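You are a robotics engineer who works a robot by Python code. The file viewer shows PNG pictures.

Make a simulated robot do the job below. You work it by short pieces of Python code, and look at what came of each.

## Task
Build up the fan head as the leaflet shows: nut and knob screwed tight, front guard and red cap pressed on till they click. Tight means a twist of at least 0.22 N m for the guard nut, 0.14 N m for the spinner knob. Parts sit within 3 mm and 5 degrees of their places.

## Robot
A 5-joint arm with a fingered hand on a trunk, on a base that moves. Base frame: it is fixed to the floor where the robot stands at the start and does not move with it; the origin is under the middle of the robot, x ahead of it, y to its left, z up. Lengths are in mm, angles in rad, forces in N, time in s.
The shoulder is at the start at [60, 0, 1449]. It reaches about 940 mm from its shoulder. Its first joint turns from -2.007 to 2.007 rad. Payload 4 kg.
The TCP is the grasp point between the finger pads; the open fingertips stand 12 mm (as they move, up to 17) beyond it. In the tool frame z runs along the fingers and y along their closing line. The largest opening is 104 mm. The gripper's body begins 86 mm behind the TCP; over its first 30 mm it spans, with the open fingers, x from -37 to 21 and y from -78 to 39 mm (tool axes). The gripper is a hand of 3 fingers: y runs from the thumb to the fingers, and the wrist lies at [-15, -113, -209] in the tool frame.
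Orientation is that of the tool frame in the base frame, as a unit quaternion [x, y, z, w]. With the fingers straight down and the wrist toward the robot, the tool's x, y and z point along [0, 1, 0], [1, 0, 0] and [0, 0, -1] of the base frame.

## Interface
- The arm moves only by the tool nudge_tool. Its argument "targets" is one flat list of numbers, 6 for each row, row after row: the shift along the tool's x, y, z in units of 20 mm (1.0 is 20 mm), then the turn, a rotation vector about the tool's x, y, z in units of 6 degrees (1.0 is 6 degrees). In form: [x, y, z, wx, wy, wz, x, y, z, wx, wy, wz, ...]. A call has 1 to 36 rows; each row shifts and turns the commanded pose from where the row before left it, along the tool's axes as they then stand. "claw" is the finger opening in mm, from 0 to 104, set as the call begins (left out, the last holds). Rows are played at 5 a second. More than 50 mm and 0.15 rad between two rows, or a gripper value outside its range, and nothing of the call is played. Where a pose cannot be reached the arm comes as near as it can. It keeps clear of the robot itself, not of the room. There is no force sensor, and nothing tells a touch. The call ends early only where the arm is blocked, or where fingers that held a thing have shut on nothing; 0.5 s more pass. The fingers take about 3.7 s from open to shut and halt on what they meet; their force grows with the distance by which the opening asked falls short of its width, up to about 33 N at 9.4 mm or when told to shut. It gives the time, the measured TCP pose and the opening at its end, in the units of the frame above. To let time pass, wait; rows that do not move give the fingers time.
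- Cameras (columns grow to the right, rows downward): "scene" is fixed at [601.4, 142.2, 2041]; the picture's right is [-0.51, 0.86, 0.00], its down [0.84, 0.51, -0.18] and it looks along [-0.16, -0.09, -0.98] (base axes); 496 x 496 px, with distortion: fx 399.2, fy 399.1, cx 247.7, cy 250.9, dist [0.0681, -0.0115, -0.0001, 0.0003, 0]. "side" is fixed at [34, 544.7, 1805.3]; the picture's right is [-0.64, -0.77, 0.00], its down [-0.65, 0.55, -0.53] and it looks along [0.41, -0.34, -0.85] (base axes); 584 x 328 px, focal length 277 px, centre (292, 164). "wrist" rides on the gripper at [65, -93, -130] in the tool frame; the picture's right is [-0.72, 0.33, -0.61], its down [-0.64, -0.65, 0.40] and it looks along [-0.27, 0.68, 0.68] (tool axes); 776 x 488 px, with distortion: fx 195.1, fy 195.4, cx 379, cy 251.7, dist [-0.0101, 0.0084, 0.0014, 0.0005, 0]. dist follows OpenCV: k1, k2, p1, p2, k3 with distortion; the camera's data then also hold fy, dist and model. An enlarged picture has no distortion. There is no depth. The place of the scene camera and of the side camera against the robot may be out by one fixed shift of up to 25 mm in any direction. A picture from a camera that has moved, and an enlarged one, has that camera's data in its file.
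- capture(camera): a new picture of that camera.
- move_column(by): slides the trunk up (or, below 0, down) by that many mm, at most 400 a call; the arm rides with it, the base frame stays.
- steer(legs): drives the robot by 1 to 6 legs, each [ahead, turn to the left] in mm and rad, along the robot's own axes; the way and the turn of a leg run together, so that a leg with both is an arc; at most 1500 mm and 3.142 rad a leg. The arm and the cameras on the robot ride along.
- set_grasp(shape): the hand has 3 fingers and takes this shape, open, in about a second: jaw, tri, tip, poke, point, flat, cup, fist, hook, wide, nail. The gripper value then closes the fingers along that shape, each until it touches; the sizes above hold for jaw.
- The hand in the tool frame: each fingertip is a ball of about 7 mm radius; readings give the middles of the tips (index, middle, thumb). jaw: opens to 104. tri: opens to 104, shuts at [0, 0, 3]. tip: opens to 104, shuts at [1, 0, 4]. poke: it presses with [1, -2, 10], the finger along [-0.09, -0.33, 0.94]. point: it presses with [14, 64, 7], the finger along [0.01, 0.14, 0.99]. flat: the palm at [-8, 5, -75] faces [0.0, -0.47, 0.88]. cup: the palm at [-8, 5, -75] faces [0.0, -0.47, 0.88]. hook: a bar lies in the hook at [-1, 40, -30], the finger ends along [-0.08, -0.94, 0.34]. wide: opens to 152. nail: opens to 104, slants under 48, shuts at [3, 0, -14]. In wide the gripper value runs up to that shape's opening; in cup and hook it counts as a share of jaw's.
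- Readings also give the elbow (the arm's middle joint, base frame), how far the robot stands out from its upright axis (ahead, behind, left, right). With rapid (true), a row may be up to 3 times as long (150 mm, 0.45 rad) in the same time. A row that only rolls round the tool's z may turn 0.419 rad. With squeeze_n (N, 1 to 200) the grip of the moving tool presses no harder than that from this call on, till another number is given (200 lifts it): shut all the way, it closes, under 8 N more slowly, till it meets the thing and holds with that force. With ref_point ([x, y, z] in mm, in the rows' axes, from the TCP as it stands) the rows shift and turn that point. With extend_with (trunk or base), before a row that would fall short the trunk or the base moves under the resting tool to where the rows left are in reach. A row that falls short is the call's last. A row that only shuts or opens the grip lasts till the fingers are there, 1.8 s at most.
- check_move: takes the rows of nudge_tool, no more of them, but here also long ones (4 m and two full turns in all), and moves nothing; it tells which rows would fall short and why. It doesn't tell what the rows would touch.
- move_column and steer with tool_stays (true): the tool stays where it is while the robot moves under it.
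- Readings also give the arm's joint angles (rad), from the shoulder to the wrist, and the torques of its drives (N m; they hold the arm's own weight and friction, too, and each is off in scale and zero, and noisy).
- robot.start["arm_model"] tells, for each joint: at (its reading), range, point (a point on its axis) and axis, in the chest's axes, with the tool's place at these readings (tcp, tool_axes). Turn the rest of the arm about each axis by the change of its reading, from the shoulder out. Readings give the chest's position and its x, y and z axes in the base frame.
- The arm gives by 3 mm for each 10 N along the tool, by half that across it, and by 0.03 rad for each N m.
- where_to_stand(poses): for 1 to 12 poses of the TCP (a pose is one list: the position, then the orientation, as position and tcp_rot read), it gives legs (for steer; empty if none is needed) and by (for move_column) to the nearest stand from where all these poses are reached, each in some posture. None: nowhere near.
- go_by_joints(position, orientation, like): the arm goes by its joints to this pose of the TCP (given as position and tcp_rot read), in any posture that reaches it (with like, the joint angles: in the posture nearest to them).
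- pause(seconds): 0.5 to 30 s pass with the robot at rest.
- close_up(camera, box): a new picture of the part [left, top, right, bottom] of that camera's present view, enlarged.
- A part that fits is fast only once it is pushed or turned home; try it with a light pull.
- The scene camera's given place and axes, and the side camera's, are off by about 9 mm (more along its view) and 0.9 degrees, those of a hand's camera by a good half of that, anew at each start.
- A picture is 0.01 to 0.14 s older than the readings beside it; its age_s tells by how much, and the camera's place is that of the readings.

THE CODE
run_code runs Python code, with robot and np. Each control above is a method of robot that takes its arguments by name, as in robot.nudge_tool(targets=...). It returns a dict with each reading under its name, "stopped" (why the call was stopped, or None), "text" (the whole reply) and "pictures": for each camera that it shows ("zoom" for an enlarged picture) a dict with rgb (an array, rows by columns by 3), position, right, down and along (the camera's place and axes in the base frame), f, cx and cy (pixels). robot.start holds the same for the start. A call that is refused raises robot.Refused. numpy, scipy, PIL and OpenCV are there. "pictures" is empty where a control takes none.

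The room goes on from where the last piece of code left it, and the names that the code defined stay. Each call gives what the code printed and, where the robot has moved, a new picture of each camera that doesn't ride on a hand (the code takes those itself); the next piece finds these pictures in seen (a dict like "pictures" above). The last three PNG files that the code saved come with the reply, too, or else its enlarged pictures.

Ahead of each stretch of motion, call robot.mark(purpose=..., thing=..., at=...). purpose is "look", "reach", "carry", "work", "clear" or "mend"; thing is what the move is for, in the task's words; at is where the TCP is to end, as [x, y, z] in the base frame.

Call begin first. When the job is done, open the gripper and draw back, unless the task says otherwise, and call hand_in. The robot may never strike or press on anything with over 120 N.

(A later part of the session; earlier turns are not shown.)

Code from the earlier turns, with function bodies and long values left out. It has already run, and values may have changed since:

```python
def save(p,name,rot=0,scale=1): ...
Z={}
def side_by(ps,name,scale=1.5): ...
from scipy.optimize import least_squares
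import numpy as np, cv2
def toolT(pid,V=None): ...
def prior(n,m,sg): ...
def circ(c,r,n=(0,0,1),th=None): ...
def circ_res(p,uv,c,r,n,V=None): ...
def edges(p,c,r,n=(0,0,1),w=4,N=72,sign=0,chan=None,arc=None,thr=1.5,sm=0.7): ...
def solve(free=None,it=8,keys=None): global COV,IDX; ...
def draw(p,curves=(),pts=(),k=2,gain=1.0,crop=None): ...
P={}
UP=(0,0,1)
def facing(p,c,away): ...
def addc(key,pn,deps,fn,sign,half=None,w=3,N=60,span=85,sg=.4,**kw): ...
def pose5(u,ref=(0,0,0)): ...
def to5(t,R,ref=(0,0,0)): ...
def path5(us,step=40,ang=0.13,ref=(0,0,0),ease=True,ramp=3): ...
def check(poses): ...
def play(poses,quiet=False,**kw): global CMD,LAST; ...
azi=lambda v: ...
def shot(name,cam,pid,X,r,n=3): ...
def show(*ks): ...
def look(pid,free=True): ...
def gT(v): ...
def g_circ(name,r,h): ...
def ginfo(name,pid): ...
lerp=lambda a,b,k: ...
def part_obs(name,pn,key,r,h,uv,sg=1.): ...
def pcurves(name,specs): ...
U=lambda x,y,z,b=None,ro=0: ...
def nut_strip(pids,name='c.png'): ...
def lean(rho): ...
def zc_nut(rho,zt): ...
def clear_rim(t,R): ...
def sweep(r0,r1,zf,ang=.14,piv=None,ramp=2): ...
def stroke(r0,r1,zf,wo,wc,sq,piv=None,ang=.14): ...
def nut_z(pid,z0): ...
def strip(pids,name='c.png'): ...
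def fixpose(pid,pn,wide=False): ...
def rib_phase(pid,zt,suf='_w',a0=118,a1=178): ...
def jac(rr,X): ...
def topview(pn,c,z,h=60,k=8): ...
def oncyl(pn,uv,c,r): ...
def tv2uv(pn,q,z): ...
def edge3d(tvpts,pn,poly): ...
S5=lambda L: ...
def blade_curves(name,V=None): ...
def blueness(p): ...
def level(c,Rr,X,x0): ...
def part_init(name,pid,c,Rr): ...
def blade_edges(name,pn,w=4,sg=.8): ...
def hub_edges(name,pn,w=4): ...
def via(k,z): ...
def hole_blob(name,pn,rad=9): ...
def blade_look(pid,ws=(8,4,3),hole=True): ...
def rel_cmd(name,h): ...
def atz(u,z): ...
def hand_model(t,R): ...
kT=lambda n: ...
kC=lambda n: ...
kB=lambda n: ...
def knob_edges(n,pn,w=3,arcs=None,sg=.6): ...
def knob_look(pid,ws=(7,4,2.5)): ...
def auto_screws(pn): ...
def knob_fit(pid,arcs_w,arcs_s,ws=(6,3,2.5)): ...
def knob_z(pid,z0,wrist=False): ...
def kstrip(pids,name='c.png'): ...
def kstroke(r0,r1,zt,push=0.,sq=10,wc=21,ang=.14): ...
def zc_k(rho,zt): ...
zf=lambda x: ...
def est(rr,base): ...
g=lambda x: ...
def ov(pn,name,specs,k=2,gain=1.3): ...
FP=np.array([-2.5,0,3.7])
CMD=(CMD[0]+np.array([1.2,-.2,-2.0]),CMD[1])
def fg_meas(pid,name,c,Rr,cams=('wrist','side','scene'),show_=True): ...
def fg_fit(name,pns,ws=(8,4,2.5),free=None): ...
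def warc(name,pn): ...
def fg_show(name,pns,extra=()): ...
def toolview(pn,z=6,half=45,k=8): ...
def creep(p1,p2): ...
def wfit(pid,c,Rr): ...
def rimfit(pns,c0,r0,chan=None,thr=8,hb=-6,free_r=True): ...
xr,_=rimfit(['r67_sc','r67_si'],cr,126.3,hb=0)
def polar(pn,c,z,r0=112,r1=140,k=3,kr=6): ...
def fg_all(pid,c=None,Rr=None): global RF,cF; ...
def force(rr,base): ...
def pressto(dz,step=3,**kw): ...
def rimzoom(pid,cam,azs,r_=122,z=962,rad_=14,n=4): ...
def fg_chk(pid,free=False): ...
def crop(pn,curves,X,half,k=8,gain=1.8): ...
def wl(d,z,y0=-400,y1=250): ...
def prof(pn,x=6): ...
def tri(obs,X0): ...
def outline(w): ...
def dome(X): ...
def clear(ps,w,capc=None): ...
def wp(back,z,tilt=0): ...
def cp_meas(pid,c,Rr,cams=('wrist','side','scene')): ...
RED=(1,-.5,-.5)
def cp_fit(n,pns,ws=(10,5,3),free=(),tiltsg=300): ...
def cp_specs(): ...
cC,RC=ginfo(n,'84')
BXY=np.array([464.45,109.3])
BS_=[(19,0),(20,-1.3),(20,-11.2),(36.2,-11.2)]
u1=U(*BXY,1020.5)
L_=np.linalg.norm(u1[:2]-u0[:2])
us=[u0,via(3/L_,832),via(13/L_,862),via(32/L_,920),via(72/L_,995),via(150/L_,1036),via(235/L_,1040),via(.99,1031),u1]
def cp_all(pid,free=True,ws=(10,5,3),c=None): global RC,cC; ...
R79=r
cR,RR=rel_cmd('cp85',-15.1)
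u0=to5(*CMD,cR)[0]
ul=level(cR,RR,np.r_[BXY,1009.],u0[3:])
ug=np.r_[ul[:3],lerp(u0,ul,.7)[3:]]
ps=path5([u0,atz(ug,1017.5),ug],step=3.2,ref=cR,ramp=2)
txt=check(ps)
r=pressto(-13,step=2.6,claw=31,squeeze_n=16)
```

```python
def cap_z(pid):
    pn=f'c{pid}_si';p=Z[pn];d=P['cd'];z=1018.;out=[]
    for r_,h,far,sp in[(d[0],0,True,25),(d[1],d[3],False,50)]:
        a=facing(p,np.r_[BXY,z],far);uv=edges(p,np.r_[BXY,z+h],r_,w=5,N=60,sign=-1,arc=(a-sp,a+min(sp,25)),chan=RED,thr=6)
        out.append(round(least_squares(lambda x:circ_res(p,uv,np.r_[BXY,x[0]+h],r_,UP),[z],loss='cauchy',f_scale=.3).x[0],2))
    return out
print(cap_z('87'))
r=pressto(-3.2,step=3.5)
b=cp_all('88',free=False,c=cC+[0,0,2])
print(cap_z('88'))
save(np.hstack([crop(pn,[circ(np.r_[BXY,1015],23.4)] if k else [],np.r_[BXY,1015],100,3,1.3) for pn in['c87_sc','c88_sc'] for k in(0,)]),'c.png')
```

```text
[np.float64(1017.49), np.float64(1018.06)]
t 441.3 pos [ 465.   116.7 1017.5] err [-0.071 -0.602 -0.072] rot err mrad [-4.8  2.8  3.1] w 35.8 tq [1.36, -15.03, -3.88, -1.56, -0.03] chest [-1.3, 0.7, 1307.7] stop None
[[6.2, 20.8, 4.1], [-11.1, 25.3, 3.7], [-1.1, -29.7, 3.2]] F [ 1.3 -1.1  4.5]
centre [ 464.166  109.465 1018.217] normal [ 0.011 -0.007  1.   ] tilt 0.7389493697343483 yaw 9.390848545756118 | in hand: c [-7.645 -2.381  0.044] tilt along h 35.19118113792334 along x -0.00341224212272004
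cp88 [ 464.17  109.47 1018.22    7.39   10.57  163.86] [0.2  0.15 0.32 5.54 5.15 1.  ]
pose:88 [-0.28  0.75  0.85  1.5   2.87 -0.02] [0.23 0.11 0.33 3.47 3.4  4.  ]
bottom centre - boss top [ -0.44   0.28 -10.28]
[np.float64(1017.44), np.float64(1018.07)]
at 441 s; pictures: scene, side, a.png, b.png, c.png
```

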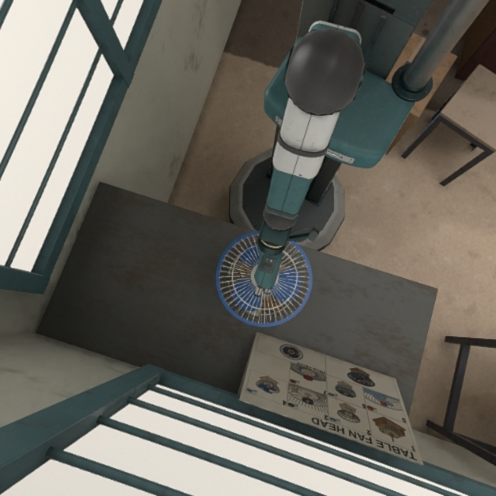

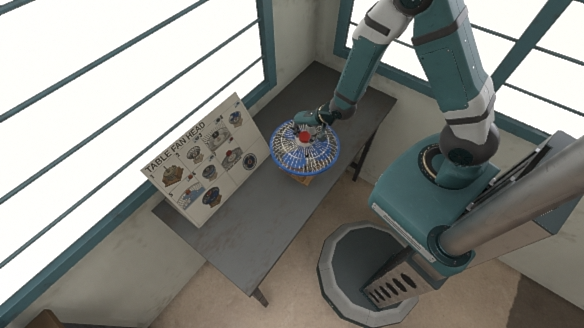

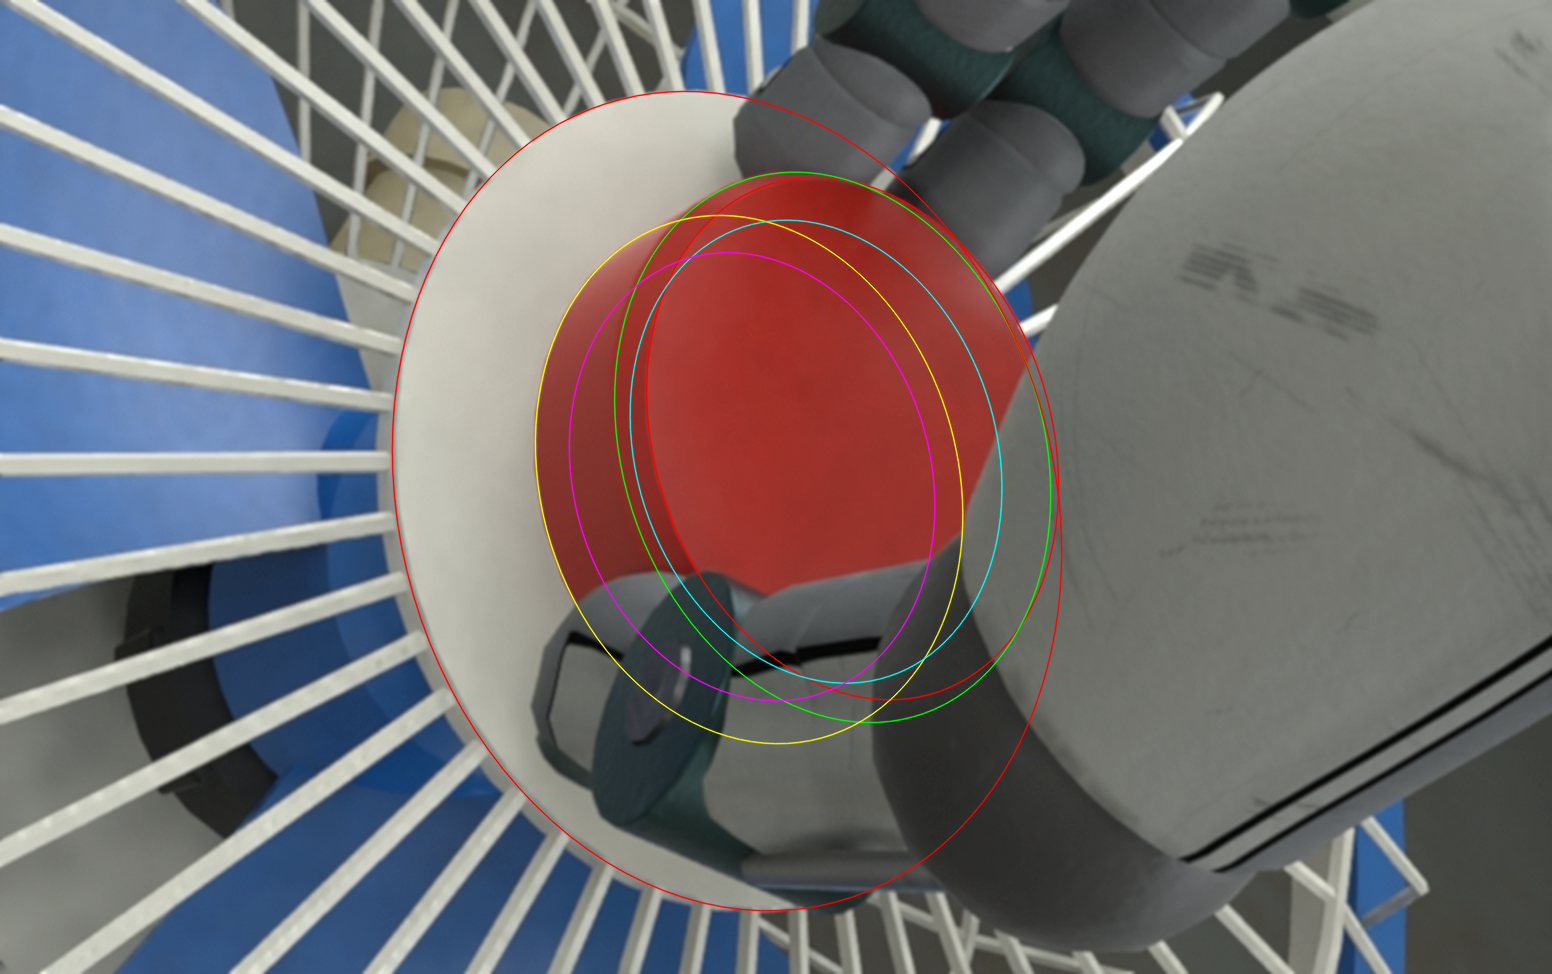

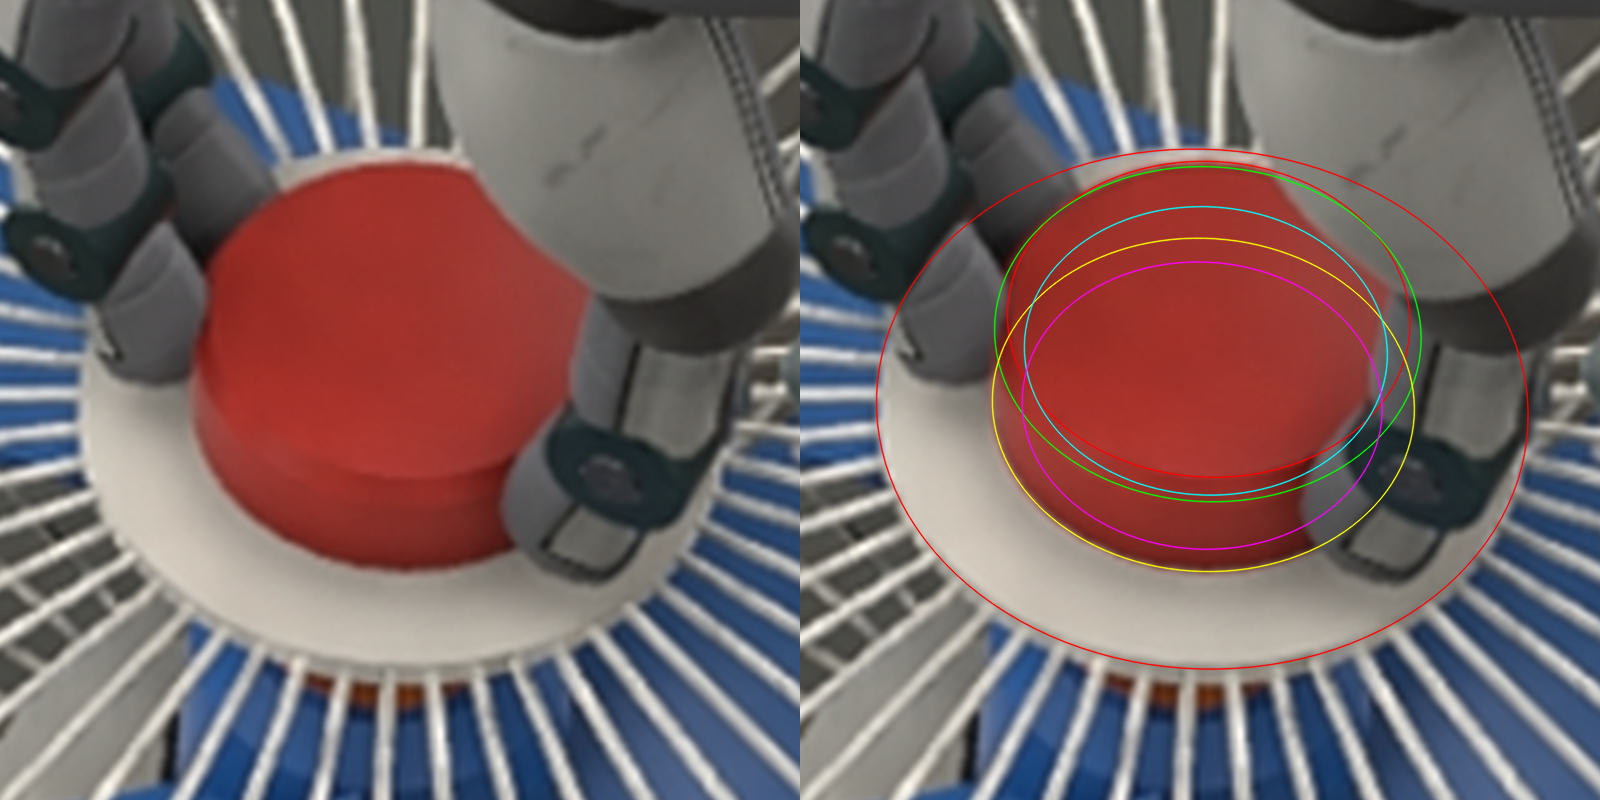

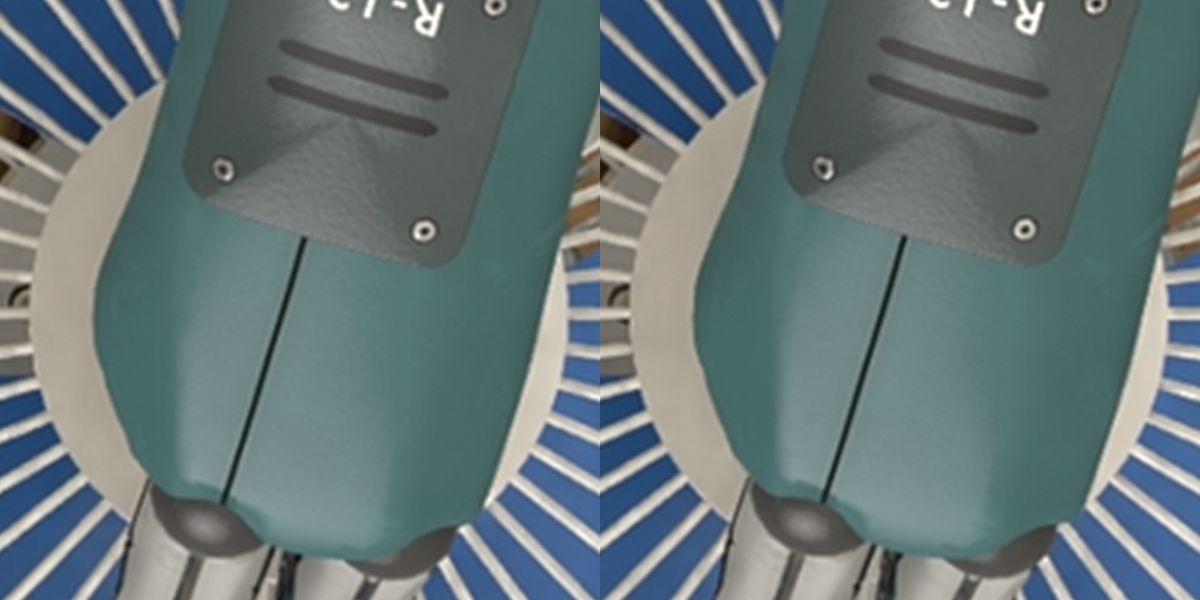

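```python
u0=to5(*CMD,FP)[0];u1=U(485,-110,1140)
us=[atz(u0,u0[2]-.5),atz(u0,1035),via(.08,1072),via(.45,1118),u1]
ps=[pose5(atz(u0,u0[2]+dz),FP) for dz in(-.8,-1.0,-.5)]+path5(us,step=38,ref=FP,ramp=4);txt=check(ps);assert 'fall short' not in txt,txt
robot.mark(purpose='clear',thing='red cap',at=list(ps[-1][0].round(1)))
r=play(ps,claw=70,squeeze_n=200)
xf=fg_chk('89')
shot('c89_si','side','89',[*BXY,1008],42,6);shot('c89_sc','scene','89',[*BXY,1008],42,6);shot('c89_w','wrist','89',[*BXY,1000],50,4)
print(cap_z('89'))
P['cp89']=np.r_[BXY,1017.6,0,0,0];cp_fit('cp89',['c89_si','c89_sc'],ws=(4,3));show('cp89')
side_by([g(Z['f89_sc']['rgb']*.8),g(Z['f89_si']['rgb']*.8)],'a.png',1.6)
cv=pcurves('cp89',cp_specs())+pcurves('fgS',BS_[3:])
save(np.hstack([crop(pn,cv,np.r_[BXY,1010],h,k,1.2) for pn,h,k in[('c89_sc',100,4),('c89_si',80,5)]]),'b.png')
save(np.vstack([g(Z['c89_w']['rgb']*.8),g(robot.capture(camera='wrist')['pictures']['wrist']['rgb']*.8)]),'c.png')
```

```text
t 445.5 pos [ 487.7 -109.7 1145.6] err [ 2.004 -2.101  1.9  ] rot err mrad [-2.4  3.2  1.1] w 70.1 tq [0.72, -10.03, -5.67, -0.87, -0.02] chest [-1.4, 0.2, 1307.9] stop None
[464.444 109.333 965.7     0.     -0.002 130.273] rms 0.18 [100, 100, 100, 96]
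[np.float64(1017.64), np.float64(1018.11)]
cp89 [ 464.37  109.34 1017.98    5.14    8.31    0.  ] [0.06 0.06 0.1  5.07 5.09 1.  ]
at 445 s; pictures: scene, side, a.png, b.png, c.png
```

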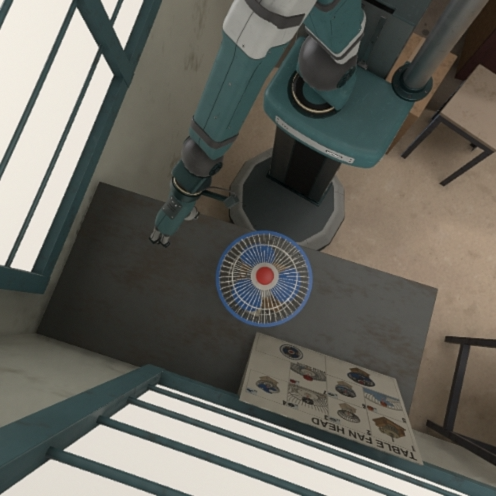

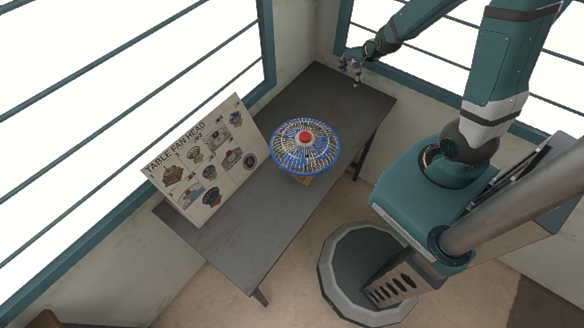

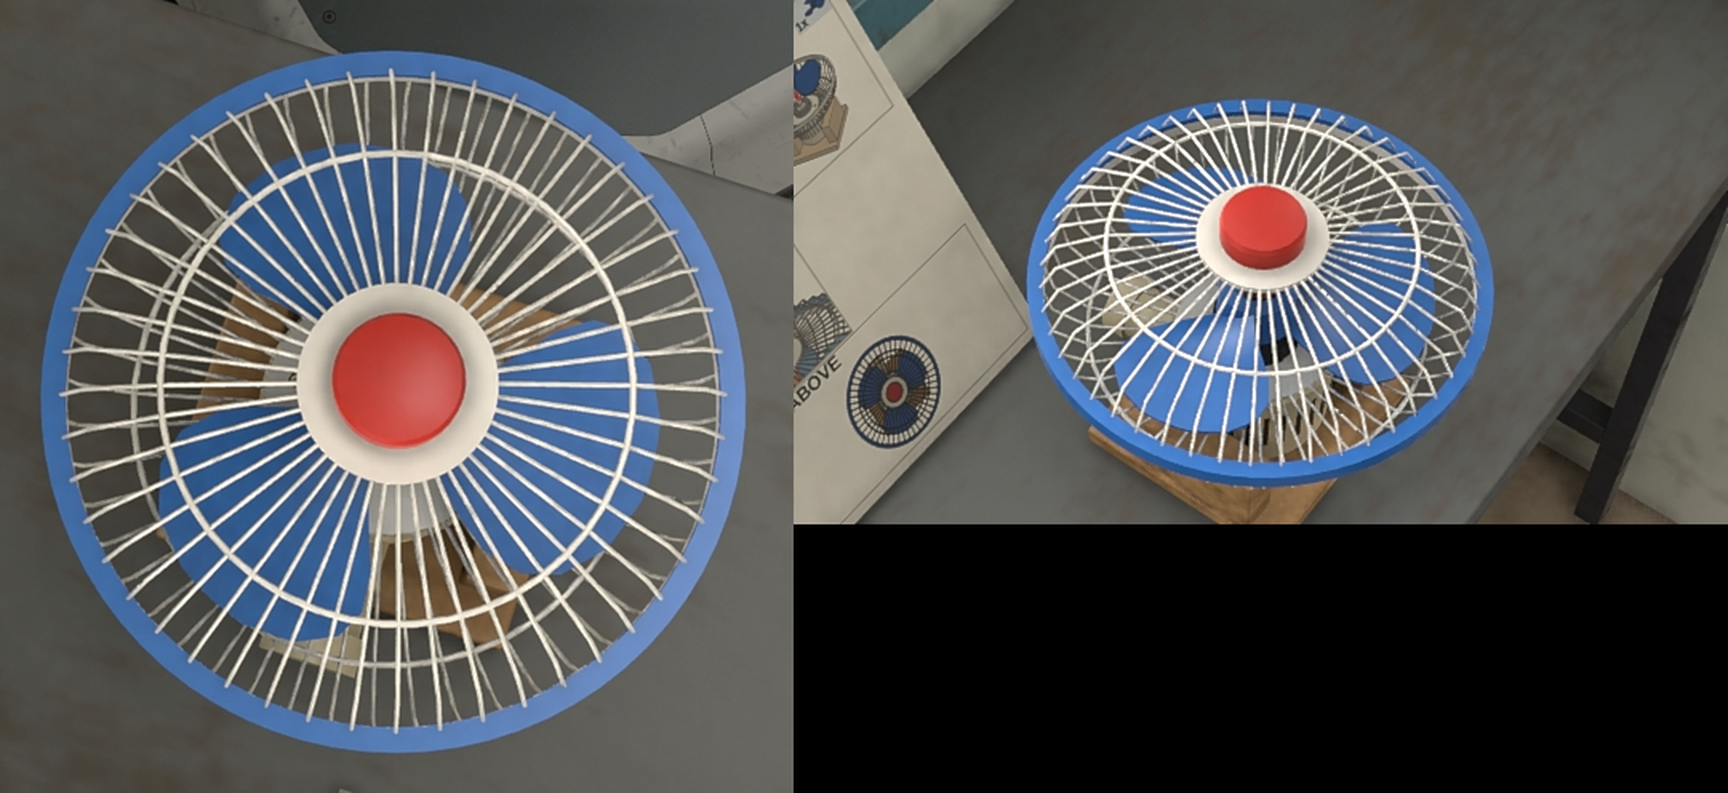

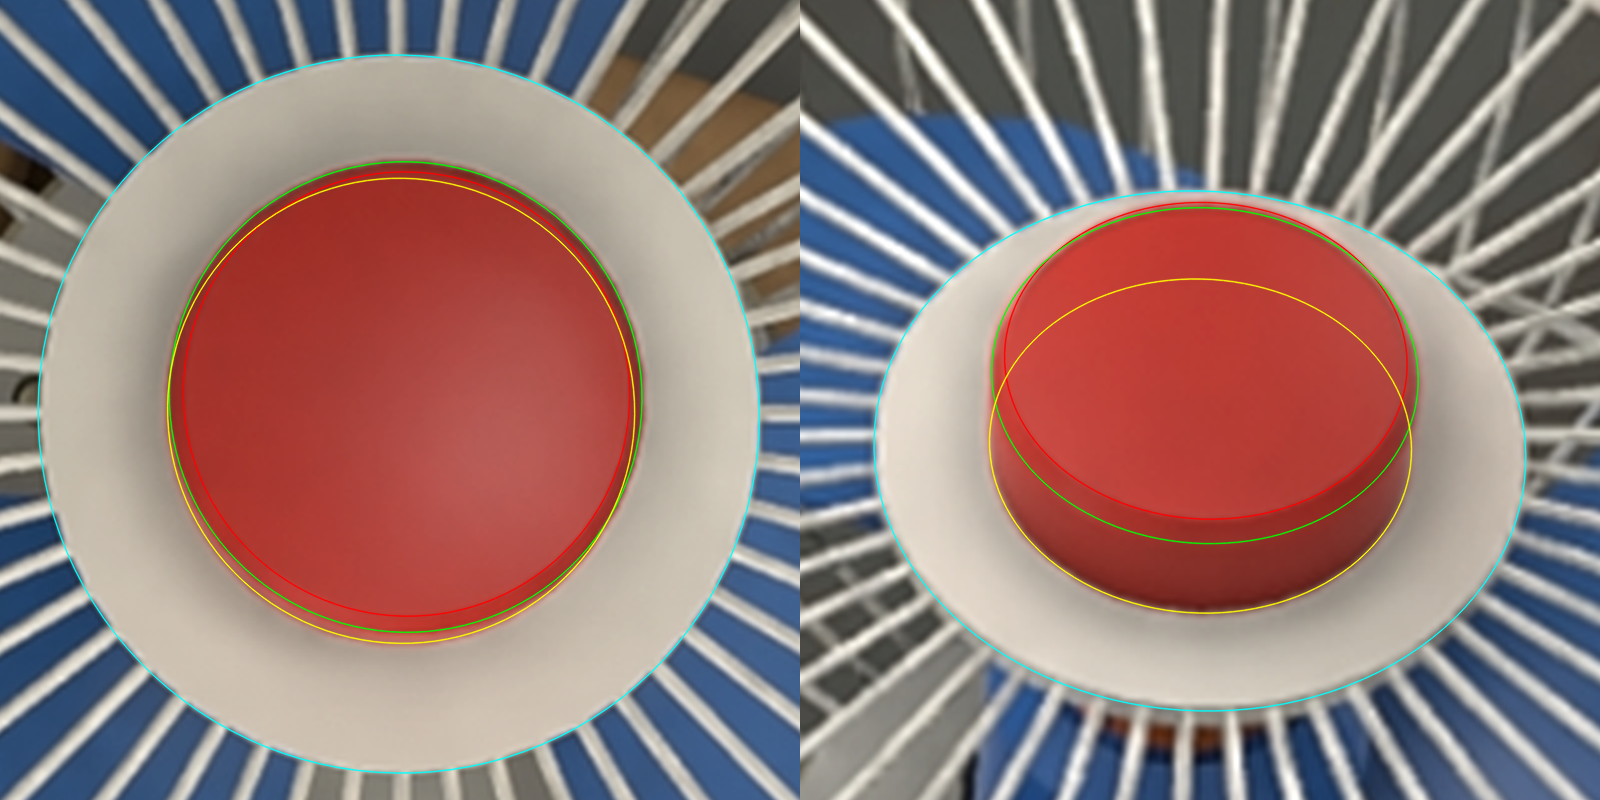

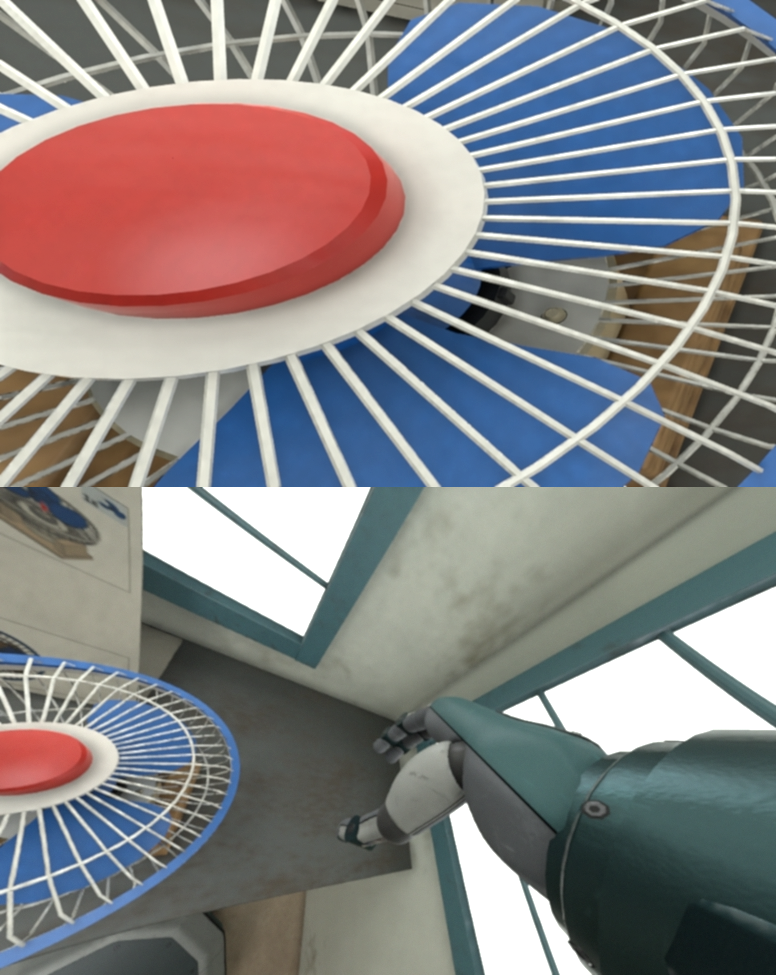

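```python
obs=[]
for pn in['c89_sc','c89_si','f83_sc','f83_si']:
    p=Z[pn];c_=np.r_[BXY,1002.2];a=facing(p,c_,True);sp=170 if pn.endswith('sc') else 88
    obs.append((p,edges(p,c_,36.2,w=2.5,N=200,sign=-1,arc=(a-sp,a+sp),thr=14)))
rr=least_squares(lambda x:np.concatenate([circ_res(p,uv,x[:3],x[3],UP) for p,uv in obs]),[*BXY,1002.2,36.2],loss='cauchy',f_scale=.3)
print('plate',rr.x.round(2),'cap bottom',(P['cp89'][2]+P['cd'][3]).round(2))
print('guard rim',xf[:3].round(2),'rear rim',xr[:3].round(2))
```

```text
plate [ 464.4   109.4  1002.91   36.13] cap bottom 1002.87
guard rim [464.44 109.33 965.7 ] rear rim [464.31 109.35 961.63]
at 445 s; pictures: none, as the robot has not moved
```

Request:
hand_in()

```text
Handed in.
```

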